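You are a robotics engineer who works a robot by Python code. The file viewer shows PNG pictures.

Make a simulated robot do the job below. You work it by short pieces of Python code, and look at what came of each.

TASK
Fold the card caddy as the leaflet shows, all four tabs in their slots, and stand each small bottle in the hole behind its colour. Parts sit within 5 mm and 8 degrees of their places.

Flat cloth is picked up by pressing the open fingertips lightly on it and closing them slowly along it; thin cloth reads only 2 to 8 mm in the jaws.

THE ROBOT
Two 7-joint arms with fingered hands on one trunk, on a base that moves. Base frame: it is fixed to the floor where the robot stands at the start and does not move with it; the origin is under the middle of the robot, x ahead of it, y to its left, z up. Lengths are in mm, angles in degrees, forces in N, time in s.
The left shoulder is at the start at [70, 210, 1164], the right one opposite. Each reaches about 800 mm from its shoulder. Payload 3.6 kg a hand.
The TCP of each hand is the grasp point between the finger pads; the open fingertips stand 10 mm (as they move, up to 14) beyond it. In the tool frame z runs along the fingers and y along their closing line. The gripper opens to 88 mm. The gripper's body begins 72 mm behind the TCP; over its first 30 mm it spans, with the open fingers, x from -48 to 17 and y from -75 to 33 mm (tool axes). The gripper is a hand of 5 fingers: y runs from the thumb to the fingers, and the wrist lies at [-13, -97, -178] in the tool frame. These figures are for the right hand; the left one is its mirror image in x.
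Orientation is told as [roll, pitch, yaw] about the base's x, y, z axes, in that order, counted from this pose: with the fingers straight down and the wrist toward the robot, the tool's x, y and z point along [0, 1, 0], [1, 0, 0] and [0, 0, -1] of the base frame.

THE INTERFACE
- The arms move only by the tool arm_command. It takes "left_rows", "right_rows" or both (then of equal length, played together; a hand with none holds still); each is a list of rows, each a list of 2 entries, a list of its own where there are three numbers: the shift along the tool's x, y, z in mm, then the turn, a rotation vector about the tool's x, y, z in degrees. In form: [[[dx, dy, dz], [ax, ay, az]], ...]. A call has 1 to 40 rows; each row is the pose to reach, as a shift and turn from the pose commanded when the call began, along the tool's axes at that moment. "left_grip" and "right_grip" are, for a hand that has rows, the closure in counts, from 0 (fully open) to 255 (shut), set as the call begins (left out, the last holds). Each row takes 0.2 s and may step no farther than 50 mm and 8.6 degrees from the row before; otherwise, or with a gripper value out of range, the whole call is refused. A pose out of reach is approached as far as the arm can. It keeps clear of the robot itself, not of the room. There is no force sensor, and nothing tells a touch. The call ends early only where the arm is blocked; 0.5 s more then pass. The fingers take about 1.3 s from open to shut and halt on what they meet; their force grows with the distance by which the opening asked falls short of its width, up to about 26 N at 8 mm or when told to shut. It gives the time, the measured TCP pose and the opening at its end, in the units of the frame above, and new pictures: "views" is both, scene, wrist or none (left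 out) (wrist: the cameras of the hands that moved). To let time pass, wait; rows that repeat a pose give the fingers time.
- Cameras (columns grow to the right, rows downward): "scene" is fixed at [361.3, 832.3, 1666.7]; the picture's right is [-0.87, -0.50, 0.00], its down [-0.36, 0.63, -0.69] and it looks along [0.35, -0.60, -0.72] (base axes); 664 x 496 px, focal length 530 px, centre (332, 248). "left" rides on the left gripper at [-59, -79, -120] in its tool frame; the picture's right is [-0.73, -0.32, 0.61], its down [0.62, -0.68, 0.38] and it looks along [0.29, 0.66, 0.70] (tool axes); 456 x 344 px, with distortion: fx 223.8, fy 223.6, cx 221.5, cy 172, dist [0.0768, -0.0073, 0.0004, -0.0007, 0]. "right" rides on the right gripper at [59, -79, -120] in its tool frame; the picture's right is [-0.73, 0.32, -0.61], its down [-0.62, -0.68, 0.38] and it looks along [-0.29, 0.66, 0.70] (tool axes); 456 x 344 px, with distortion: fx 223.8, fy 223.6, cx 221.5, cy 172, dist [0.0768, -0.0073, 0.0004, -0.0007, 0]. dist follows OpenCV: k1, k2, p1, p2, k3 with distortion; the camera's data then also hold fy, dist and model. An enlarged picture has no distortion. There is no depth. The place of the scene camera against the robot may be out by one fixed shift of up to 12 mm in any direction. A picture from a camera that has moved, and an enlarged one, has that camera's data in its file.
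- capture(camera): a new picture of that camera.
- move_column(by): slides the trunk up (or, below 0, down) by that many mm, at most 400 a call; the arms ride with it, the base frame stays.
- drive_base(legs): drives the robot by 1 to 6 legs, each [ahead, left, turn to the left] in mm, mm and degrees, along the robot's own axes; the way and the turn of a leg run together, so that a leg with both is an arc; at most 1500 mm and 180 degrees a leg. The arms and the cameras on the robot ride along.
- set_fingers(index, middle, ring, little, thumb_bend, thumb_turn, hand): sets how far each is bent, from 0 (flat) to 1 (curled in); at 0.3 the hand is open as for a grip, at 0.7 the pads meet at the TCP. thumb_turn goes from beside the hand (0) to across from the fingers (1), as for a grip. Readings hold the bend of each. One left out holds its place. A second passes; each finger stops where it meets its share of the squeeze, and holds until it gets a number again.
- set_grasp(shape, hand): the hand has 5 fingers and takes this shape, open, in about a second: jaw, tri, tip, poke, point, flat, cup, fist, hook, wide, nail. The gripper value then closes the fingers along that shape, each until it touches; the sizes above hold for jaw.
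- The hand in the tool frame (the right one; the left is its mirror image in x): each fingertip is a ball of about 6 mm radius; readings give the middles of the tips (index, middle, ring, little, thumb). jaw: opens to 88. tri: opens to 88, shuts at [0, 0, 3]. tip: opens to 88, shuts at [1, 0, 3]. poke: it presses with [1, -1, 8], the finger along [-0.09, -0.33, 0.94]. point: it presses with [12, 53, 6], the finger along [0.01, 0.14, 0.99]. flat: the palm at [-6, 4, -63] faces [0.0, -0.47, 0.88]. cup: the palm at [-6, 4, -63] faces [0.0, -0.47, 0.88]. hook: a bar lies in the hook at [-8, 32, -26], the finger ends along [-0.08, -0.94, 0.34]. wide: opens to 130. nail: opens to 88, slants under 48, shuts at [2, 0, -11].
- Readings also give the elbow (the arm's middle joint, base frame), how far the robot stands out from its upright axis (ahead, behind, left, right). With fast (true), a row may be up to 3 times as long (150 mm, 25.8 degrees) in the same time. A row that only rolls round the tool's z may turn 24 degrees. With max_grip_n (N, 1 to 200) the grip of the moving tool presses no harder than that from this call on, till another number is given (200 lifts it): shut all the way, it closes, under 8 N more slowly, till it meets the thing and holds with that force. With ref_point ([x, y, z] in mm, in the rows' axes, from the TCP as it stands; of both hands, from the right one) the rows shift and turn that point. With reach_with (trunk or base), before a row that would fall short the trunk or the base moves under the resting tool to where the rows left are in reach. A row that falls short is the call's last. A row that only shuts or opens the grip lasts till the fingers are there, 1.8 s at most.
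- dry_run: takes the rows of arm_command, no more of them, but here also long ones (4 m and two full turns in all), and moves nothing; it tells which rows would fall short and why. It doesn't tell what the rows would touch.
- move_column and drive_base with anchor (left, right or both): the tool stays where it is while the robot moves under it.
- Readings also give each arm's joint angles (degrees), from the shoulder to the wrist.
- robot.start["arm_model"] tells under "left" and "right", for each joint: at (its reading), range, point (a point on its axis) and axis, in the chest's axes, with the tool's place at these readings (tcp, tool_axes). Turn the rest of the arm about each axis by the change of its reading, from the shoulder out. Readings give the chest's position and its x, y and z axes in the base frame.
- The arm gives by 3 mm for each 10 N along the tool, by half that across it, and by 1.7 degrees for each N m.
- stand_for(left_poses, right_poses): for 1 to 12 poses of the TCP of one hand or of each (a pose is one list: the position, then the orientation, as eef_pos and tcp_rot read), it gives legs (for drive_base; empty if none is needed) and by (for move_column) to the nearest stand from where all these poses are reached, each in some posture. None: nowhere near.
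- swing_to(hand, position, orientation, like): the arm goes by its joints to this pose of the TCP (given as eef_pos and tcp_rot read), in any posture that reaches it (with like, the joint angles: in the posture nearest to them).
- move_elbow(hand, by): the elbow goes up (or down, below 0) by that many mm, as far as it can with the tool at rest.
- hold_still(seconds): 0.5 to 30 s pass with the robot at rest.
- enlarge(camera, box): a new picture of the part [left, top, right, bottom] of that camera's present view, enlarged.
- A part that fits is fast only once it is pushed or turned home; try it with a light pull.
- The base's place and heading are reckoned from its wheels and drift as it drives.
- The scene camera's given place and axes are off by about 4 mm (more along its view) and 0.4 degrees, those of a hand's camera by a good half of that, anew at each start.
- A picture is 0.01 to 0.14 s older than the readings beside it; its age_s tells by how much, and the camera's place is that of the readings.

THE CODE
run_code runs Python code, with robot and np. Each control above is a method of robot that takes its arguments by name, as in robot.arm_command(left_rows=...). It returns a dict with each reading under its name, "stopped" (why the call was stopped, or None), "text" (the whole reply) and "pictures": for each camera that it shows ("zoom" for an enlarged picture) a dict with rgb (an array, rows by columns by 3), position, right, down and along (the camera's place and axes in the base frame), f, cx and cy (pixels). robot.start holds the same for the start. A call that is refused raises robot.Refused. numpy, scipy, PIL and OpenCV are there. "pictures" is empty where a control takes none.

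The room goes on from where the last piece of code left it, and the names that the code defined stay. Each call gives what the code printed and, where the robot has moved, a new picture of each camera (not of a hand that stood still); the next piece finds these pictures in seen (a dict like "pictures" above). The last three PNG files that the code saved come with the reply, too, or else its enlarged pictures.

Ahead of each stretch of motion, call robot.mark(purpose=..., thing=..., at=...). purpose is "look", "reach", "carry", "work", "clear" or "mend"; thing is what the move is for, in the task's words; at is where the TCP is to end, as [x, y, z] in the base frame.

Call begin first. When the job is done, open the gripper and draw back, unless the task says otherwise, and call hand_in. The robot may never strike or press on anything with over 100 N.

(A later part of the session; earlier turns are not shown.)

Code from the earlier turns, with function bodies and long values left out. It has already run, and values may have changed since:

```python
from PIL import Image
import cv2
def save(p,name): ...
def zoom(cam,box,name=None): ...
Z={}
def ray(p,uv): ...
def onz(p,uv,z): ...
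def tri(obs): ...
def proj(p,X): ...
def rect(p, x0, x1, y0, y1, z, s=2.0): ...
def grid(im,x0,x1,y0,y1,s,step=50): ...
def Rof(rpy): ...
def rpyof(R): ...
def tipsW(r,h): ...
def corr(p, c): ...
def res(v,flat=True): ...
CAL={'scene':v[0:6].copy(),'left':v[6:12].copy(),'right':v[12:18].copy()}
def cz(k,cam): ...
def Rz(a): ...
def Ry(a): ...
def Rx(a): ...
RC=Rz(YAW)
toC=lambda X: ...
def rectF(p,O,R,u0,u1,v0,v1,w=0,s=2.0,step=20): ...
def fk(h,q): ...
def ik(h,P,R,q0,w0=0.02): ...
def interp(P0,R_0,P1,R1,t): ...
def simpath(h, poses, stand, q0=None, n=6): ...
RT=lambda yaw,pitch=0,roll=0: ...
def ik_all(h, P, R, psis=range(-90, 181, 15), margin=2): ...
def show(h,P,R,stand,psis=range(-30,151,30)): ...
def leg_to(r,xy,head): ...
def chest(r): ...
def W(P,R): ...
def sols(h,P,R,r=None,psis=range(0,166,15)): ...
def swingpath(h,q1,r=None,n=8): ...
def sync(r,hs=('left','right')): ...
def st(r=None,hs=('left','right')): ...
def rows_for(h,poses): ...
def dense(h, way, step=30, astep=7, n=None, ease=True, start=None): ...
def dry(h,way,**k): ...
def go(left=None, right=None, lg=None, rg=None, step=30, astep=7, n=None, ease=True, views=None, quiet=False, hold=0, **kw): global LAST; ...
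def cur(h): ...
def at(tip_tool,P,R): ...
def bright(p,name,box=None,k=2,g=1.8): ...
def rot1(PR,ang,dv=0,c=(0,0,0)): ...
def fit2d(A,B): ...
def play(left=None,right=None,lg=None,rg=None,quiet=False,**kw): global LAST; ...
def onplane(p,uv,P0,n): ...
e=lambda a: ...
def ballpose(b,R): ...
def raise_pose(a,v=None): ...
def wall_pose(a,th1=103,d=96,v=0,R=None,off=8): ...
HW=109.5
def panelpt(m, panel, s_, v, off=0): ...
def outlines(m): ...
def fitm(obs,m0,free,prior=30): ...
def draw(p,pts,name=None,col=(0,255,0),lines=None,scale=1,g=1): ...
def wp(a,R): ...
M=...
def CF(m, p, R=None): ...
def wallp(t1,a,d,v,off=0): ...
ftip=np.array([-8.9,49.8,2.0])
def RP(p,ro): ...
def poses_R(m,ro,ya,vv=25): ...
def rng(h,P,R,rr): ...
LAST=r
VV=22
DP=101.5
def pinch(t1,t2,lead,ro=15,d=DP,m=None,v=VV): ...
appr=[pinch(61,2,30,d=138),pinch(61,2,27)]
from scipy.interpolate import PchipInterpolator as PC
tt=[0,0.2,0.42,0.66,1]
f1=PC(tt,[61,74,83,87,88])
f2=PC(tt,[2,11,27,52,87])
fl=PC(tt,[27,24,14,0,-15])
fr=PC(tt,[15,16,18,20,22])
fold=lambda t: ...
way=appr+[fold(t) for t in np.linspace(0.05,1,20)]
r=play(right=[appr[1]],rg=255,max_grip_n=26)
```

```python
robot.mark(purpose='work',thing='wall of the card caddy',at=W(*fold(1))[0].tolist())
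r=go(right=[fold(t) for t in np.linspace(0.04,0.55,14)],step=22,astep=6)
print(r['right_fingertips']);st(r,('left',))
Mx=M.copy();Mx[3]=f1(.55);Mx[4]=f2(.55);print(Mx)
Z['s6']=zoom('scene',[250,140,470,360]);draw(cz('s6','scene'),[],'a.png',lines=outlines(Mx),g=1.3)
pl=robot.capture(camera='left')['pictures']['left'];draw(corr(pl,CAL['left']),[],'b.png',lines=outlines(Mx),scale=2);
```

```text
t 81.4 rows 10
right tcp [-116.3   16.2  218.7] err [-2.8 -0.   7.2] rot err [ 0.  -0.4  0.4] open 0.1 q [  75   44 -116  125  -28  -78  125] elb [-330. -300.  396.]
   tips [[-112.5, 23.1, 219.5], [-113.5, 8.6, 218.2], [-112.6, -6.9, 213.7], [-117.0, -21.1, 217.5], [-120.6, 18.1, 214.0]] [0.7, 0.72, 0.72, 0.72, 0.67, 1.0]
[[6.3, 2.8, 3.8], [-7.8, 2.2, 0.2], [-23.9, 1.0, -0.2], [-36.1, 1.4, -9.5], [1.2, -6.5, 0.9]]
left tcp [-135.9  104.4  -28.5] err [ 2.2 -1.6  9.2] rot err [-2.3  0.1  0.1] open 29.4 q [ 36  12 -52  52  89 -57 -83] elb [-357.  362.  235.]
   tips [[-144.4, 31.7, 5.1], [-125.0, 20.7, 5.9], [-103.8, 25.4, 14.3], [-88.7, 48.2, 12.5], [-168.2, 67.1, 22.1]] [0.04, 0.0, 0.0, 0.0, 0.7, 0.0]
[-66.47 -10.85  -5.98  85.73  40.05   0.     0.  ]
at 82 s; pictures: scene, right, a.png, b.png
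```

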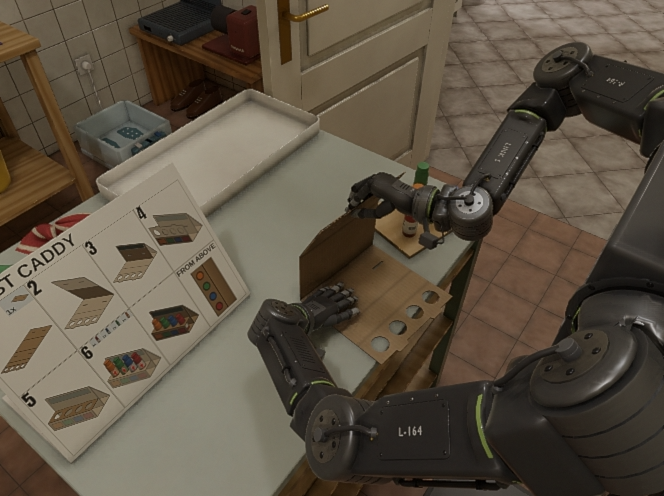

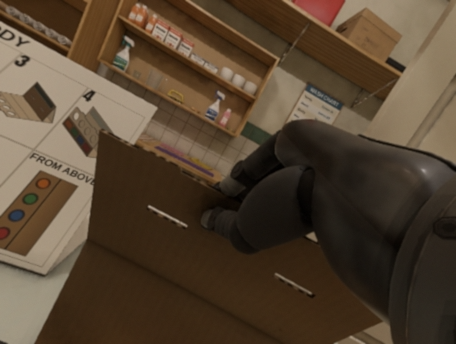

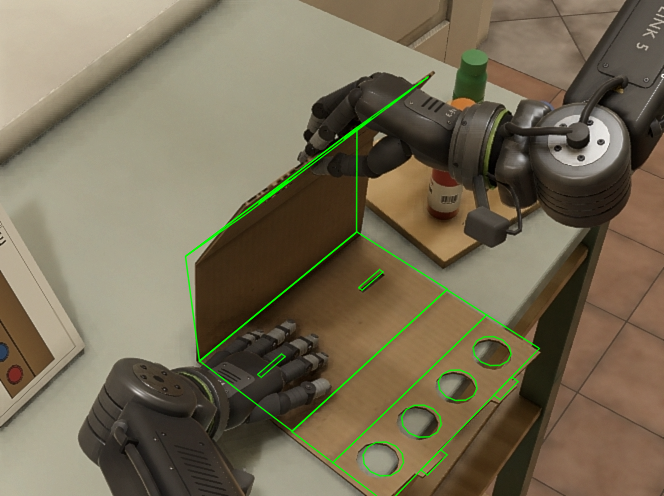

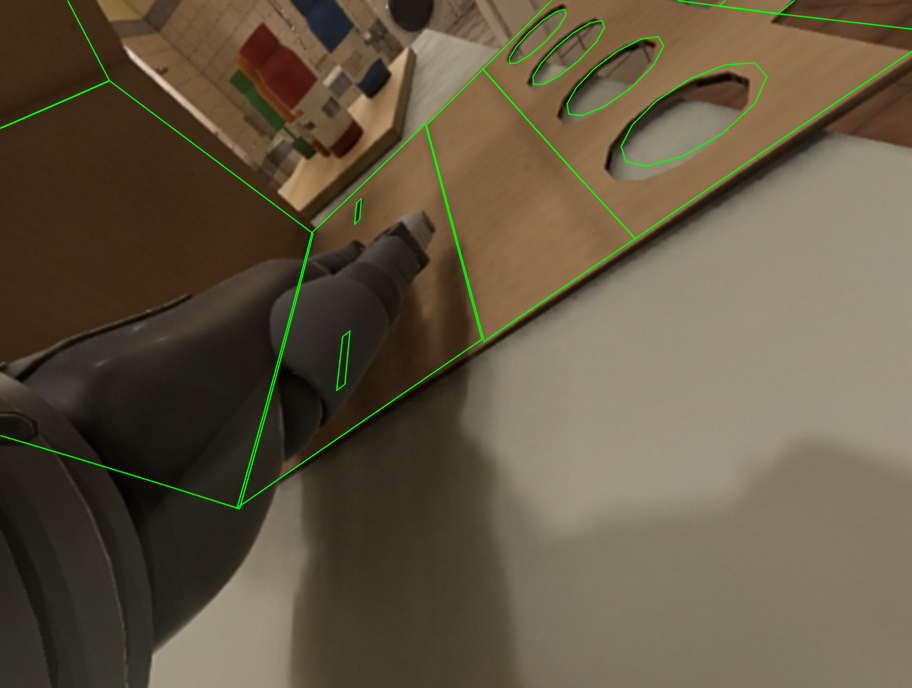

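```python
print(toC(LAST['chest position']),LAST['chest axes'])
L1=cur('left');Lp=(L1[0]+[0,0,-3.5],L1[1])
r=go(right=[fold(t) for t in np.linspace(0.58,1,12)],left=[Lp],step=18,astep=5)
print(r['right_fingertips'],toC(r['chest position']),r['chest axes'])
Mx=M.copy();Mx[3]=f1(1);Mx[4]=f2(1);print(Mx)
Z['s6']=zoom('scene',[250,160,470,380]);draw(cz('s6','scene'),[],'a.png',lines=outlines(Mx),g=1.3)
pl=robot.capture(camera='left')['pictures']['left'];draw(corr(pl,CAL['left']),[],'b.png',lines=outlines(Mx),scale=2);
```

```text
[-623.99  107.28  470.8 ] [[0.992, -0.126, 0.0], [0.126, 0.992, -0.0002], [0.0, 0.0002, 1.0]]
t 83.7 rows 7
left tcp [-135.7  104.5  -31.8] err [ 2.4 -1.5  9.4] rot err [-2.9  0.1  0.2] open 29.9 q [ 35  12 -51  52  90 -57 -84] elb [-360.  359.  231.]
   tips [[-144.2, 32.6, 4.2], [-125.5, 20.9, 5.7], [-103.4, 26.0, 11.8], [-88.3, 48.8, 9.7], [-167.9, 67.8, 19.2]] [0.02, 0.0, 0.0, 0.0, 0.7, 0.0]
right tcp [-161.    22.2  141.7] err [-0.8  1.1  3.4] rot err [-0.4 -0.8 -0.1] open 0.0 q [  37   39 -101  101  -82  -82  131] elb [-407. -276.  262.]
   tips [[-159.4, 27.8, 141.2], [-158.1, 14.7, 142.8], [-152.7, -0.9, 141.1], [-160.0, -15.1, 141.7], [-162.2, 23.9, 132.9]] [0.71, 0.72, 0.71, 0.71, 0.67, 1.0]
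[[4.9, -0.1, 3.2], [-7.8, 2.2, 0.2], [-24.4, 2.8, 1.3], [-36.1, 1.4, -9.5], [0.9, -8.8, 2.1]] [-621.49  108.28  468.9 ] [[0.992, -0.126, -0.0009], [0.126, 0.992, -0.0005], [0.001, 0.0004, 1.0]]
[-66.47 -10.85  -5.98  88.    87.     0.     0.  ]
at 84 s; pictures: scene, right, a.png, b.png
```

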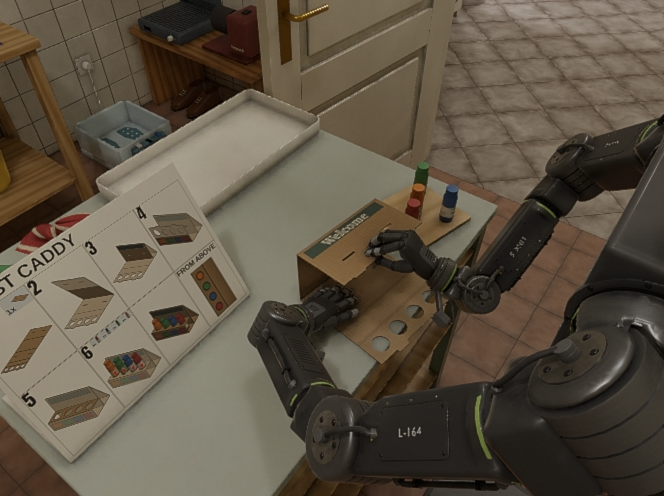

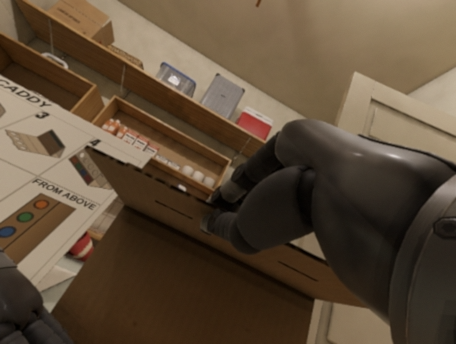

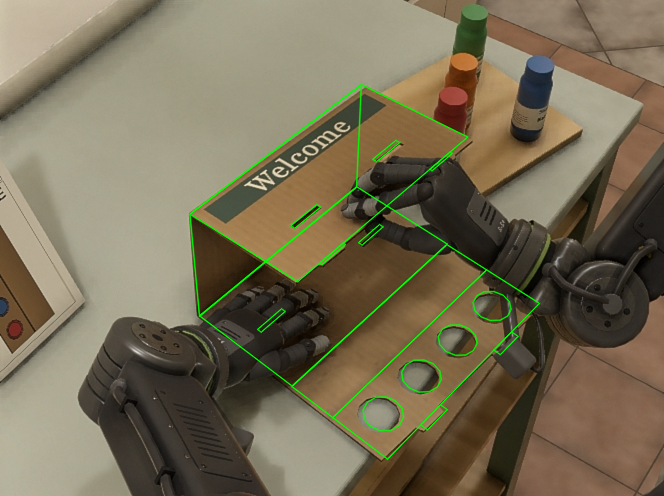

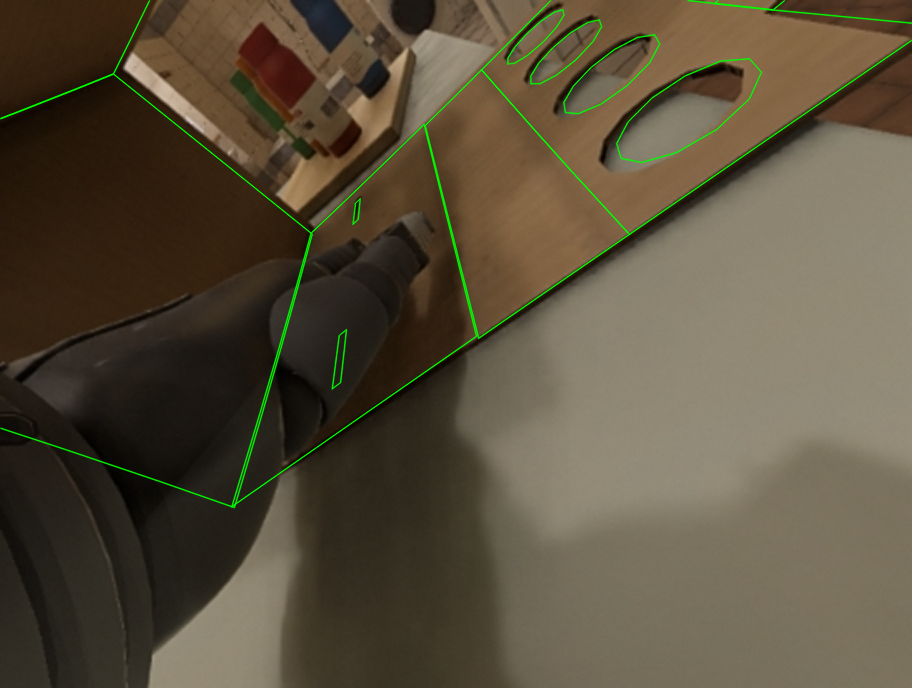

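```python
L1=cur('left');P,R=L1
lmid=np.array([8.7,89.8,-17.4]);lc=np.array([8.7,66,-31.0])
RA=Ry(8)@RT(-60,-31)
def apex_pose(t1,h=0,v=55,m=None,R=RA):
    return CF(M if m is None else m,*at(lc,130.5*e(t1)+[0,v,8.5+h],R))
out1=(P+[0,12,8],R);out2=at(lmid,(-125,135,25),RT(-85,-13));out3=at(lmid,(-95,140,110),Ry(5)@RT(-72,-25));out4=apex_pose(92,h=28,v=135)
print(np.round(out4[0]),np.round(out4[0]+out4[1]@lmid))
dry('left',[W(*x) for x in (out1,out2,out3,out4,apex_pose(92,h=20),apex_pose(92),apex_pose(113))])
def pinch2(t1,a,p,ro=22,d=DP): return CF(M,wallp(t1,a,d,VV),RP(p,ro))
dry('right',[W(*x) for x in (pinch2(90,186,-70),pinch2(92,197,-70))]);
```

```text
[-90. 158. 110.] [-46.  99. 165.]
every row is in reach
left fingertips at the last pose, as now bent (base frame): [[673.0, 228.0, 955.0], [694.0, 224.0, 957.0], [713.0, 237.0, 961.0], [720.0, 262.0, 950.0], [639.0, 257.0, 962.0]]
every row is in reach
right fingertips at the last pose, as now bent (base frame): [[628.0, 229.0, 922.0], [628.0, 217.0, 923.0], [631.0, 201.0, 922.0], [621.0, 188.0, 922.0], [624.0, 226.0, 914.0]]
at 84 s; pictures: scene
```

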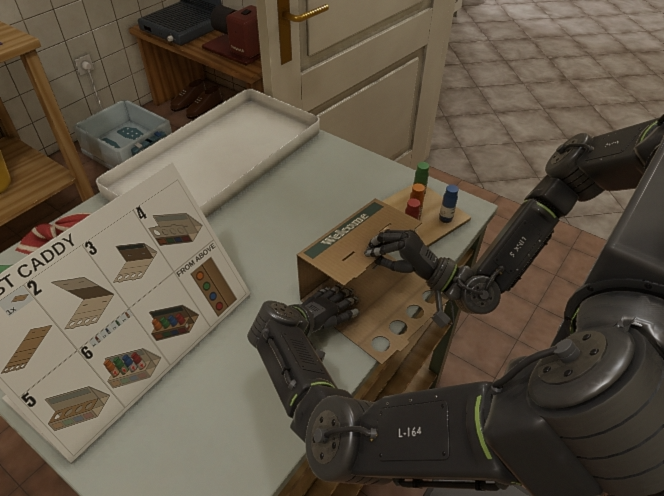

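```python
def rowsC(h,way,n,ease=True,start=None):
    return [(toC(P),RC.T@R) for P,R in dense(h,[W(*x) for x in way],30,7,n,ease,start=W(*start) if start else None)]
out3b=at(lmid,(-72,133,158),Ry(7)@RT(-65,-29))
Lr=rowsC('left',[out1,out2,out3,out3b,apex_pose(92,h=26,v=90)],15)
Rr=[cur('right')]*7+rowsC('right',[pinch2(90,186,-70),pinch2(92,197,-70)],8)
robot.mark(purpose='reach',thing='ridge of the card caddy',at=W(*apex_pose(92))[0].tolist())
r=play(Lr,Rr)
Mx=M.copy();Mx[3]=92;Mx[4]=105
Z['s6']=zoom('scene',[250,160,470,380]);draw(cz('s6','scene'),[],'a.png',lines=outlines(Mx),g=1.3)
pl=robot.capture(camera='left')['pictures']['left'];draw(corr(pl,CAL['left']),[],'b.png',lines=outlines(Mx),scale=2);
```

```text
t 88.2
left tcp [-90.7 117.  110.9] err [3.5 3.4 3.1] rot err [-1.7  0.3  0.1] open 28.9 q [ 30  26 -43  83  89 -43 -50] elb [-389.  431.  236.]
   tips [[-70.4, 61.6, 157.6], [-46.5, 60.6, 166.5], [-29.0, 74.8, 170.3], [-25.0, 100.1, 160.7], [-105.3, 86.2, 172.8]] [0.1, 0.0, 0.0, 0.0, 0.7, 0.0]
right tcp [-164.6   21.2  108.7] err [ 0.6 -0.4  9. ] rot err [-1.1 -2.7 -0.5] open 2.4 q [ 24  36 -87  92 -94 -76 136] elb [-443. -258.  228.]
   tips [[-162.0, 25.5, 110.8], [-157.0, 13.7, 114.2], [-155.5, -1.6, 114.9], [-162.2, -17.7, 112.0], [-165.3, 21.1, 99.1]] [0.7, 0.69, 0.67, 0.68, 0.66, 1.0]
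at 88 s; pictures: scene, right, left, a.png, b.png
```

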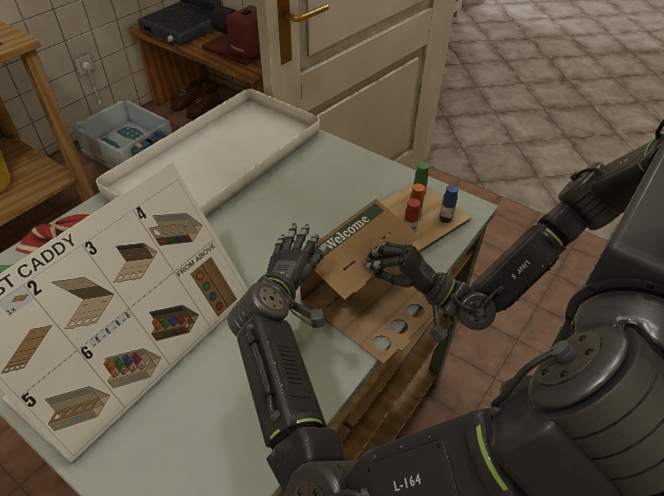

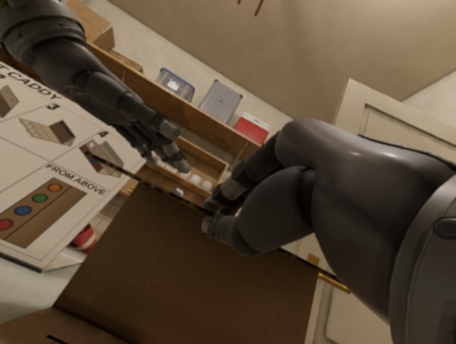

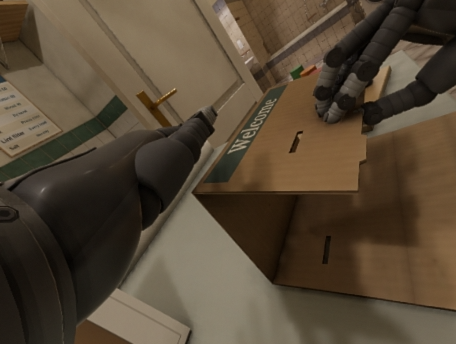

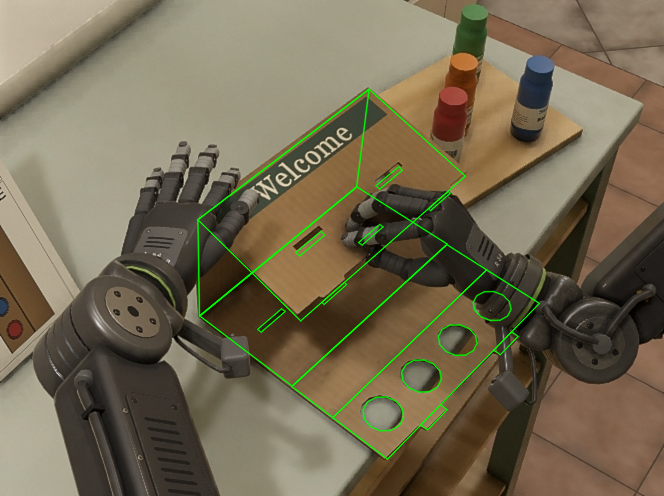

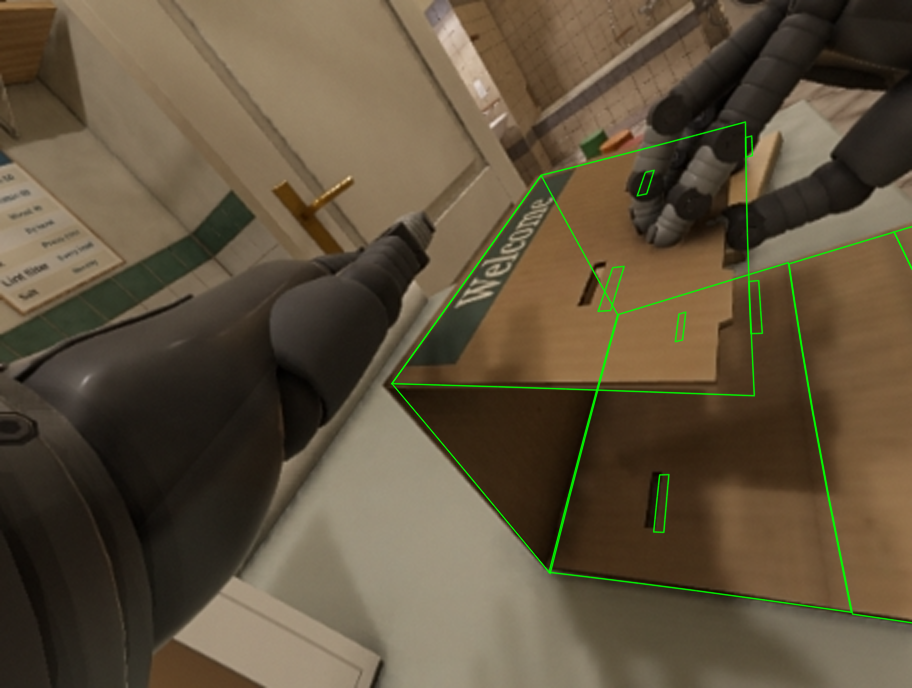

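```python
sync(LAST,('left',))
Z['r9']=zoom('right',[40,40,240,200]);draw(cz('r9','right'),tipsW(LAST,'left'),'a.png',scale=2,g=1.5)
Z['l9']=zoom('left',[180,50,420,320]);draw(cz('l9','left'),[],'b.png',scale=2,g=1.2)
Z['s6']=zoom('scene',[290,190,450,350]);draw(cz('s6','scene'),[],'c.png',g=1.2)
P=np.array(LAST['right_eef_pos']);R=Rof(LAST['right_tcp_rot'])
print([np.round(toC(P+R@np.array(x))) for x in [(59,-79,-120),(-13,-97,-178),(-10,-78,-85)]])
```

```text
[array([-313.,   47.,   72.]), array([-354.,  -37.,   64.]), array([-263.,  -10.,   57.])]
at 88 s; pictures: a.png, b.png, c.png
```

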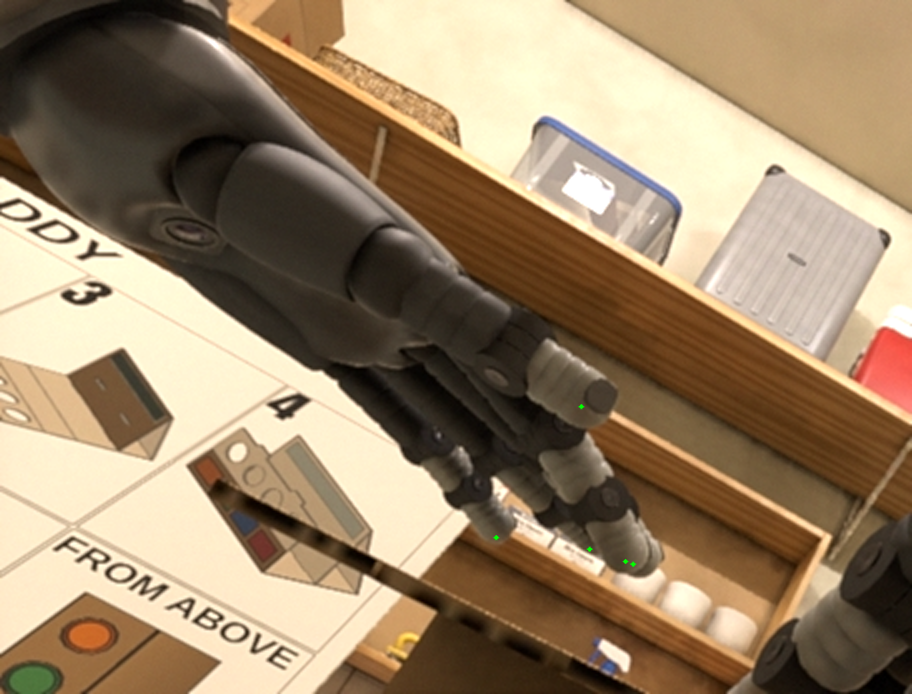

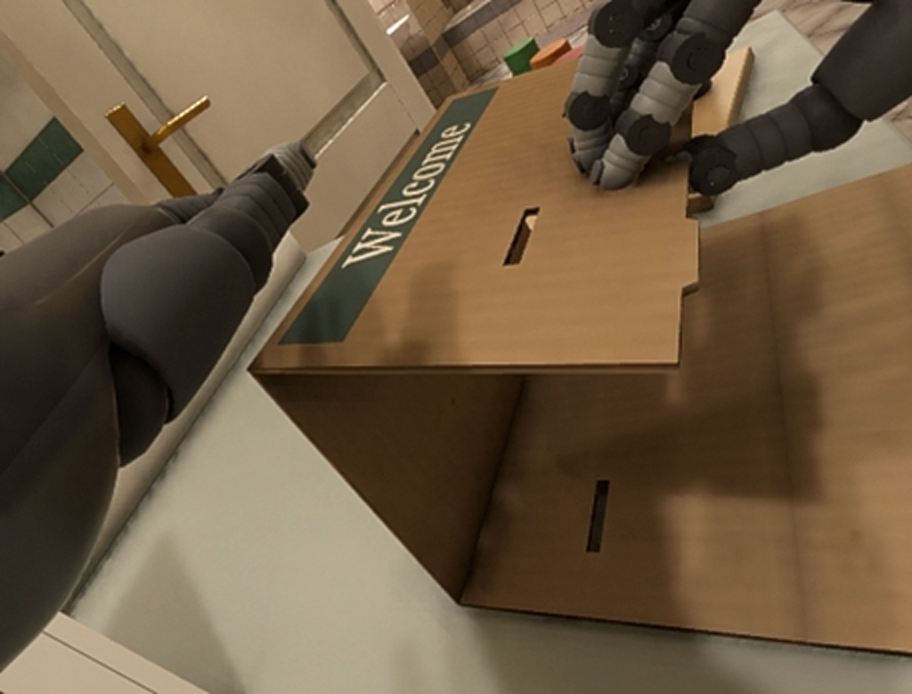

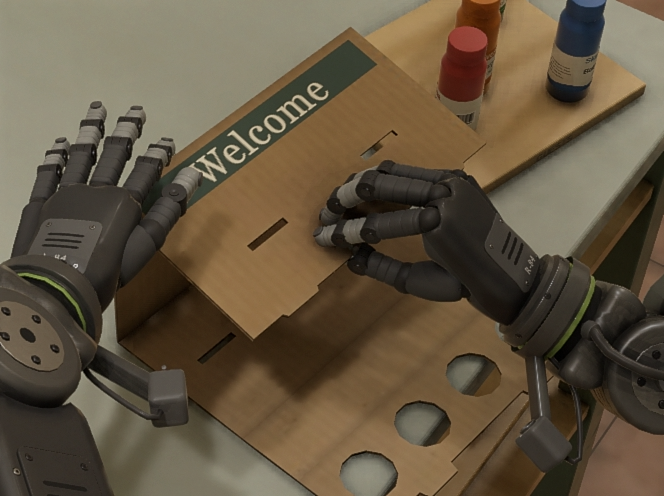

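```python
h2=lambda u,v:((u+.5)/2-.5,(v+.5)/2-.5)
Pl=cz('l9','left');Ps=cz('s6','scene')
ol=[(Pl,h2(679,363),'wall',117.5,HW,1),(Pl,h2(250,371),'back',130.5,HW),(Pl,h2(461,601),'base',0,HW),(Pl,h2(597,516),'base',50.5,69.7,-1),(Pl,h2(522,236),'wall',74.8,51.7,1),(Pl,h2(696,286),'wall',120,84,1)]
os_=[(Ps,(252,338),'wall',117.5,HW,1),(Ps,(487,143),'wall',117.5,-HW,1),(Ps,(351,27),'back',130.5,-HW),(Ps,(118,341),'base',0,HW),(Ps,(217,348),'base',50.5,69.7,-1),(Ps,(267,233),'wall',74.8,51.7,1),(Ps,(473,374),'shelf',28.3,-26,-1),(Ps,(422,423),'shelf',28.3,26,-1),(Ps,(368,474),'shelf',28.3,78,-1)]
Ml=fitm(ol,Mx,[0,1,2,3,4]);Ms=fitm(os_,Mx,[0,1,2,3,4])
Image.fromarray(np.hstack([cv2.resize(draw(Pl,[],lines=outlines(Ml),scale=2),(652,496)),draw(Ps,[],lines=outlines(Ms))])).save('a.png')
```

```text
fit [-63.9 -13.1  -6.4  90.3 104.6   0.    0. ] max px 2.3
fit [-67.1 -11.9  -6.8  90.5 103.6   0.    0. ] max px 2.0
at 88 s; pictures: a.png
```

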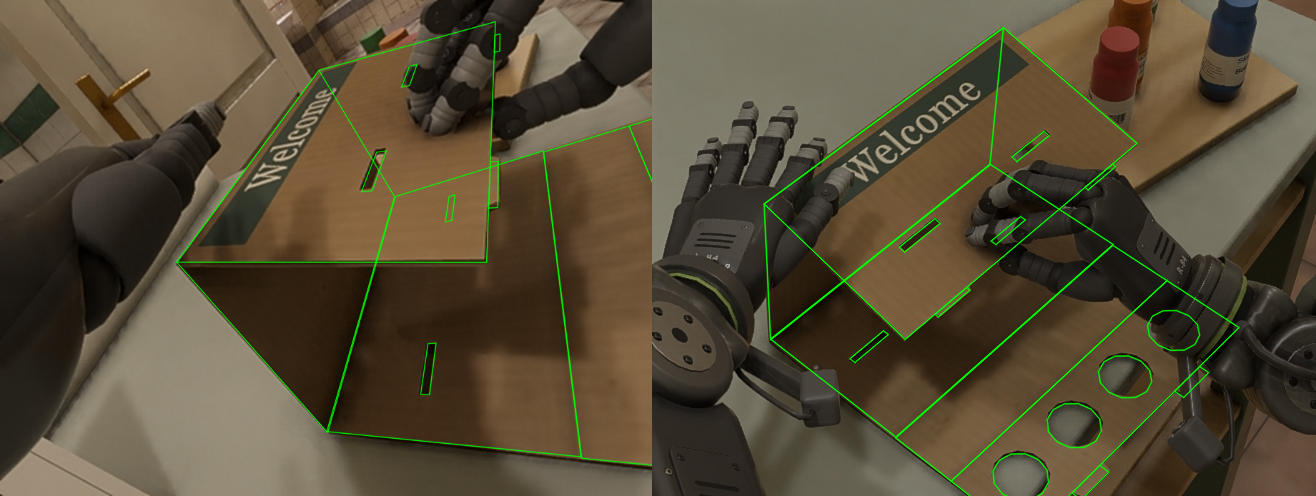

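```python
M=np.array([-64.5,-13,-6.5,90.4,104,0,0])
robot.mark(purpose='reach',thing='ridge of the card caddy',at=W(*apex_pose(90.4,h=-6,v=50))[0].tolist())
r=go(left=[apex_pose(90.4,h=14,v=56),apex_pose(90.4,h=2,v=50),apex_pose(90.4,h=-6,v=50)],step=13)
st(r,('right',))
Z['l9']=zoom('left',[130,20,420,320]);draw(cz('l9','left'),[],'a.png',scale=2,g=1.2,lines=outlines(M))
Z['r9']=zoom('right',[90,90,330,270]);draw(cz('r9','right'),[],'b.png',scale=2,g=1.5)
Z['s6']=zoom('scene',[290,190,450,350]);draw(cz('s6','scene'),[],'c.png',g=1.2)
```

```text
t 90.2 rows 6
left tcp [-92.   71.4  80.6] err [ 0.  -0.1  4.7] rot err [-1.  -0.6  0.2] open 28.9 q [ 31  18 -46  76  86 -39 -53] elb [-383.  392.  226.]
   tips [[-72.6, 13.9, 131.7], [-49.0, 14.1, 136.2], [-31.5, 28.0, 140.4], [-27.2, 53.5, 131.2], [-107.7, 40.0, 141.9]] [0.04, 0.0, 0.0, 0.0, 0.7, 0.0]
right tcp [-164.3   20.7  108.7] err [ 1.  -0.9  9. ] rot err [-1.2 -2.7 -0.3] open 1.6 q [ 24  36 -88  92 -94 -75 136] elb [-446. -260.  232.]
   tips [[-161.0, 24.7, 109.9], [-156.6, 13.3, 114.2], [-155.0, -2.2, 113.9], [-161.7, -18.1, 112.0], [-165.0, 20.7, 99.1]] [0.7, 0.69, 0.67, 0.69, 0.66, 1.0]
at 90 s; pictures: scene, left, a.png, b.png, c.png
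```

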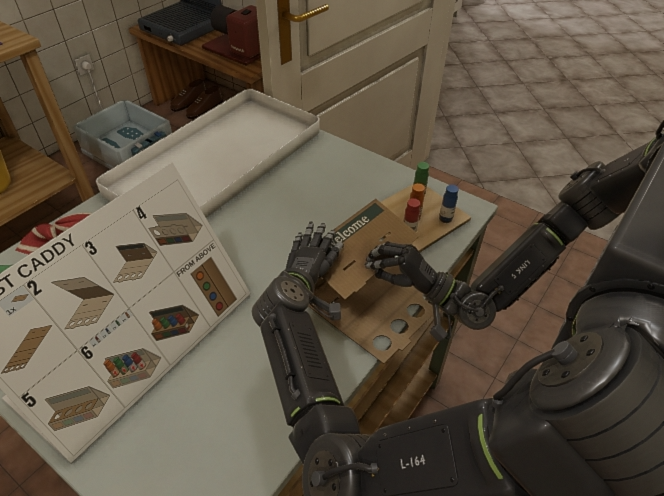

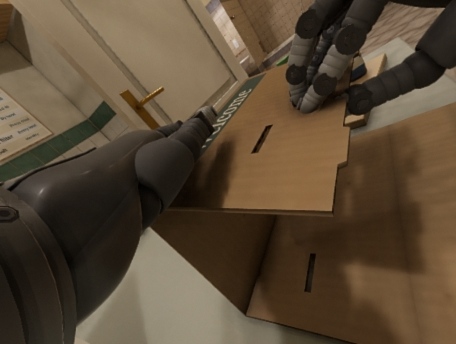

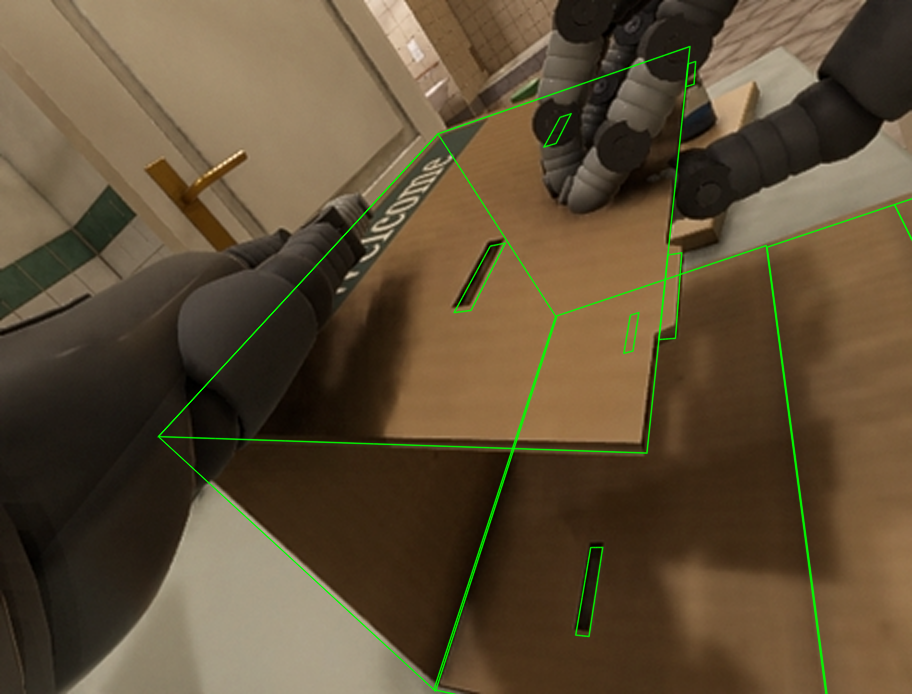

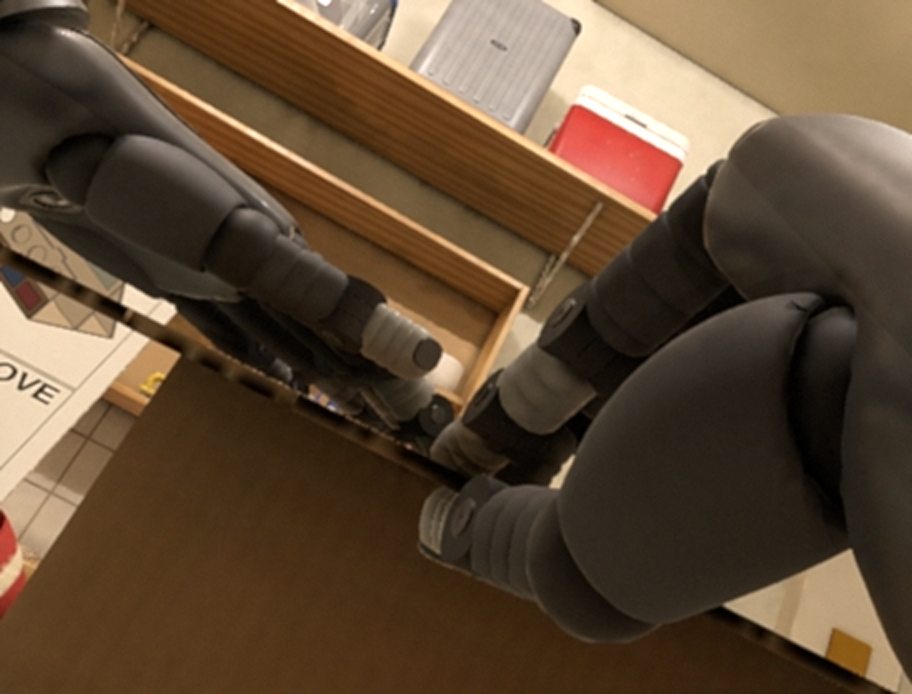

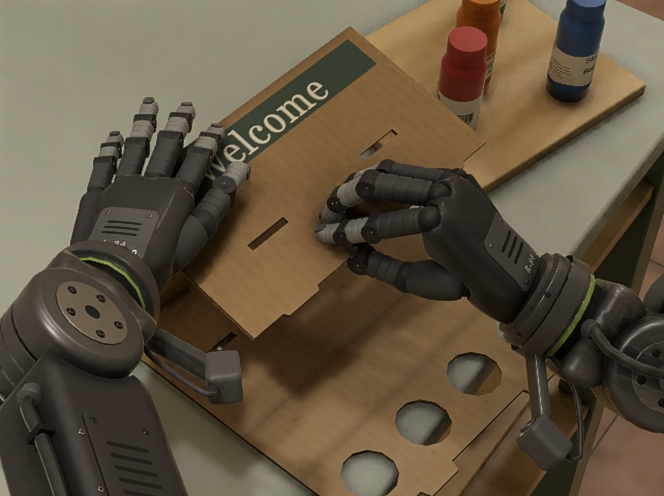

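```python
def slerp(Ra,Rb,t): return interp(np.zeros(3),Ra,np.zeros(3),Rb,t)[1]
def push(t1,a,d,R,tip=ftip,off=4.5,v=12,m=None): return CF(M if m is None else m,*at(tip,wallp(t1,a,d,v,off),R))
Rb0=RP(-70,22);Rb1=RT(8,-33);Rb2=RT(6,-16)
nB=8;RrB=[];LrB=[]
c0=cur('right');p0=push(90.4,196,95,Rb0,np.array([-8.9,2.5,2.5]),v=14);dd=c0[0]-p0[0];print(dd)
for i in range(1,nB+1):
    t=i/nB;o=np.clip((i*0.2-0.1)/1.25,0,1);tip=np.array([-8.9,2.5+47.3*o,2.5+4.5*np.sin(np.pi*o)])
    t1=90.4+6.6*t*t;P,R=push(t1,196+14*t*t,95-5*t,slerp(Rb0,Rb1,t),tip,v=14-2*t);RrB.append((P+dd*(1-t),R))
    LrB.append(apex_pose(t1,h=-6-5*min(1,2*t),v=50))
nC=9;RrC=[];LrC=[]
for i in range(1,nC+1):
    t=i/nC;t=0.5*t+0.5*np.sin(t*np.pi/2);t1=97+10*t
    RrC.append(push(t1,210+40*t,90,slerp(Rb1,Rb2,t)));LrC.append(apex_pose(t1,h=-11,v=50))
r=robot.dry_run(right_rows=rows_for('right',[W(*x) for x in RrB+RrC+[push(112,269,90,RT(6,-13))]]));print(r['text'])
for x in (RrB[3],RrB[-1],RrC[-1],push(112,269,90,RT(6,-13))): print(np.round(x[0]),'thumb',np.round(x[0]+x[1]@[0,-50,1]),rng('right',*x,LAST))
print([round(np.linalg.norm(a[0]-b[0])) for a,b in zip([c0]+RrB+RrC,RrB+RrC)])
```

```text
[-4.16  2.16 -7.48]
every row is in reach
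right fingertips at the last pose, as now bent (base frame): [[626.0, 221.0, 841.0], [629.0, 208.0, 843.0], [628.0, 193.0, 845.0], [621.0, 180.0, 854.0], [614.0, 218.0, 840.0]]
[-182.   19.   81.] thumb [-213.   18.   41.] 0-60(5)
[-202.   18.   62.] thumb [-243.   16.   34.] 0-60(5)
[-184.   17.   29.] thumb [-232.   17.   14.] 0-75(6)
[-167.   14.   21.] thumb [-215.   15.    9.] 0-120(9)
[3, 7, 8, 8, 9, 9, 8, 2, 7, 6, 5, 5, 4, 4, 3, 3, 2]
at 90 s; pictures: scene
```

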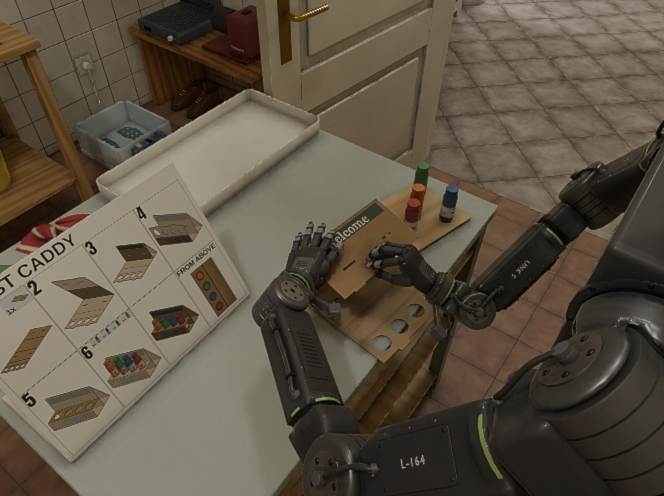

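```python
robot.mark(purpose='work',thing='wall of the card caddy, toward its slots',at=W(*RrC[-1])[0].tolist())
r=play(LrB,RrB,rg=0)
Mx=M.copy();Mx[3]=97;Mx[4]=113
Z['l9']=zoom('left',[130,20,420,340]);draw(cz('l9','left'),[],'a.png',scale=2,g=1.2,lines=outlines(Mx))
Z['s6']=zoom('scene',[290,190,450,350]);draw(cz('s6','scene'),[],'c.png',g=1.2)
```

```text
t 93.2
left tcp [-106.7   73.1   73.8] err [ 0.2 -0.1  3.9] rot err [-0.9 -0.6  0. ] open 29.4 q [ 28  20 -46  79  85 -38 -52] elb [-392.  401.  218.]
   tips [[-85.7, 14.8, 129.6], [-63.9, 15.5, 129.3], [-46.4, 29.4, 133.5], [-42.0, 54.9, 124.4], [-122.5, 41.6, 135.0]] [0.01, 0.0, 0.0, 0.0, 0.7, 0.0]
right tcp [-202.4   15.8   62.9] err [-0.5 -1.7  0.5] rot err [ 0.  -0.1  0.2] open 80.8 q [ 16  38 -75 115 -46 -70  91] elb [-476. -271.  224.]
   tips [[-160.3, 22.1, 88.3], [-158.2, 7.9, 85.7], [-158.7, -6.2, 91.1], [-170.4, -18.8, 102.9], [-243.6, 15.1, 34.4]] [0.32, 0.3, 0.3, 0.3, 0.34, 0.97]
at 95 s; pictures: scene, right, left, a.png, c.png
```

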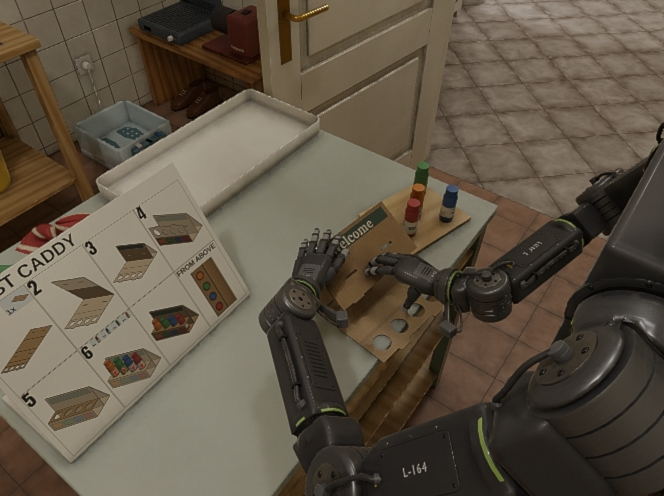

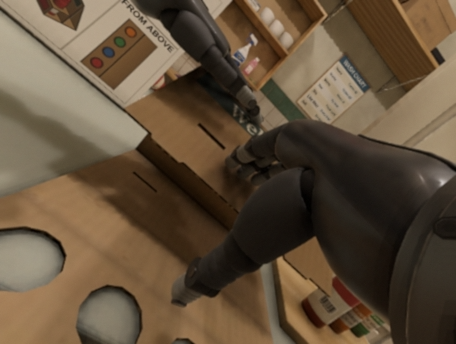

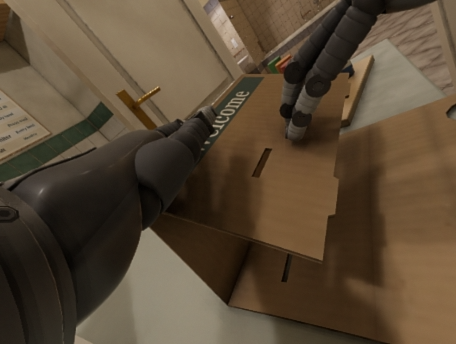

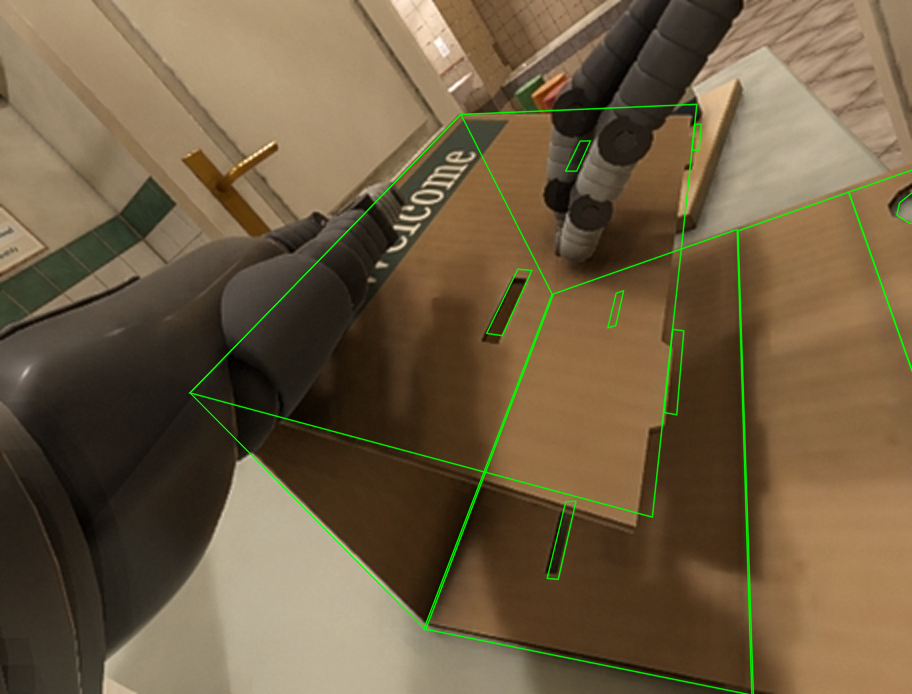

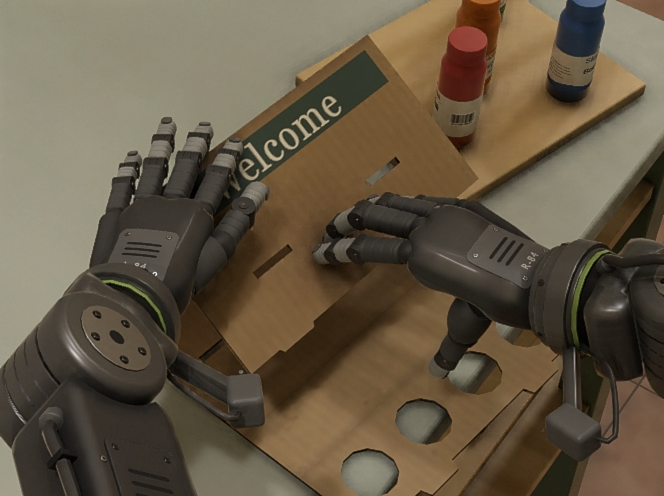

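```python
Pl=cz('l9','left');Ps=cz('s6','scene')
ol=[(Pl,h2(636,523),'wall',117.5,HW,1),(Pl,h2(426,627),'base',0,HW),(Pl,h2(504,311),'wall',74.8,51.7,1),(Pl,h2(662,426),'wall',120,84,1),(Pl,h2(553,578),'base',50.5,85.5,-1),(Pl,h2(695,115),'wall',117.5,-HW,1)]
os_=[(Ps,(251,373),'wall',117.5,HW,1),(Ps,(477,180),'wall',117.5,-HW,1),(Ps,(369,35),'back',130.5,-HW),(Ps,(273,261),'wall',74.8,51.7,1),(Ps,(473,374),'shelf',28.3,-26,-1),(Ps,(423,422),'shelf',28.3,26,-1),(Ps,(369,473),'shelf',28.3,78,-1)]
Ml=fitm(ol,Mx,[0,1,2,3,4]);Ms=fitm(os_,Mx,[0,1,2,3,4])
Z['r9']=zoom('right',[130,10,310,190]);draw(cz('r9','right'),tipsW(LAST,'left'),'a.png',scale=2,g=2,lines=outlines(Ml)[:3])
Z['s7']=zoom('scene',[300,220,375,280]);draw(cz('s7','scene'),[],'b.png',g=1.4)
```

```text
fit [-65.3 -14.   -6.8  96.  116.6   0.    0. ] max px 2.6
fit [-66.9 -14.2  -7.1  96.5 116.9   0.    0. ] max px 1.2
at 98 s; pictures: a.png, b.png
```

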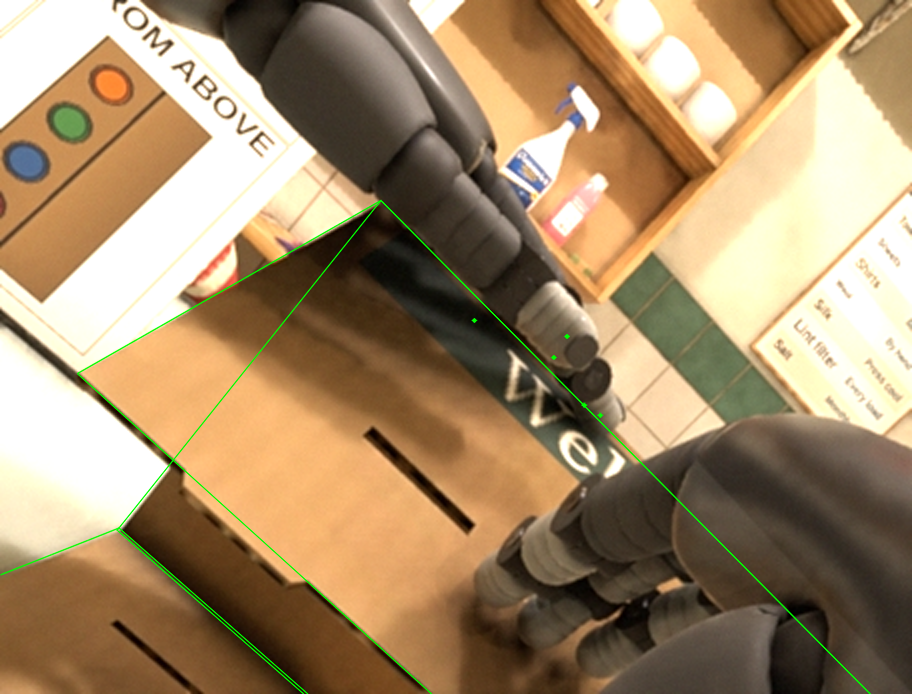

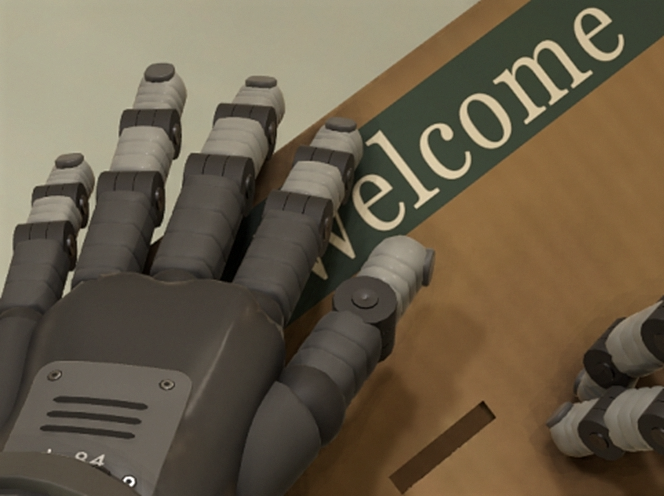

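```python
M[:3]=[-65,-13.8,-6.8]
RrC=[];LrC=[];Rb2=RT(6,-15)
for i in range(1,10):
    t=i/9;t=0.4*t+0.6*(3*t*t-2*t**3);t1=97+10.5*t
    RrC.append(push(t1,211+41*t,90-3*t,slerp(Rb1,Rb2,t),off=4.5+1.5*t));LrC.append(apex_pose(t1,h=-11-2*t,v=50))
r=play(LrC,RrC)
Mx=M.copy();Mx[3]=107;Mx[4]=145
Z['r9']=zoom('right',[60,60,340,270]);draw(cz('r9','right'),[],'a.png',scale=2,g=1.6,lines=outlines(Mx))
Z['l9']=zoom('left',[130,40,400,340]);draw(cz('l9','left'),[],'b.png',scale=2,g=1.4,lines=outlines(Mx))
Z['s6']=zoom('scene',[290,200,450,360]);draw(cz('s6','scene'),[],'c.png',g=1.2)
```

```text
t 103.1
left tcp [-129.8   75.    64.1] err [ 0.4 -0.3  1.2] rot err [ 0.   0.1 -0.2] open 29.0 q [ 26  22 -47  84  82 -37 -49] elb [-406.  412.  216.]
   tips [[-111.0, 18.3, 108.4], [-83.8, 15.3, 122.2], [-69.1, 29.9, 122.4], [-64.5, 56.3, 114.9], [-145.2, 42.7, 125.0]] [0.09, 0.0, 0.0, 0.0, 0.7, 0.0]
right tcp [-183.4   16.1   30.3] err [-0.  -0.1 -1.3] rot err [-0.  0. -0.] open 81.7 q [ 22  35 -70 111 -19 -70  80] elb [-447. -258.  225.]
   tips [[-133.8, 19.9, 41.6], [-133.5, 5.9, 40.7], [-135.3, -7.7, 43.3], [-142.1, -20.1, 58.7], [-231.5, 17.2, 16.0]] [0.3, 0.29, 0.3, 0.3, 0.34, 0.97]
at 106 s; pictures: scene, right, left, a.png, b.png, c.png
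```

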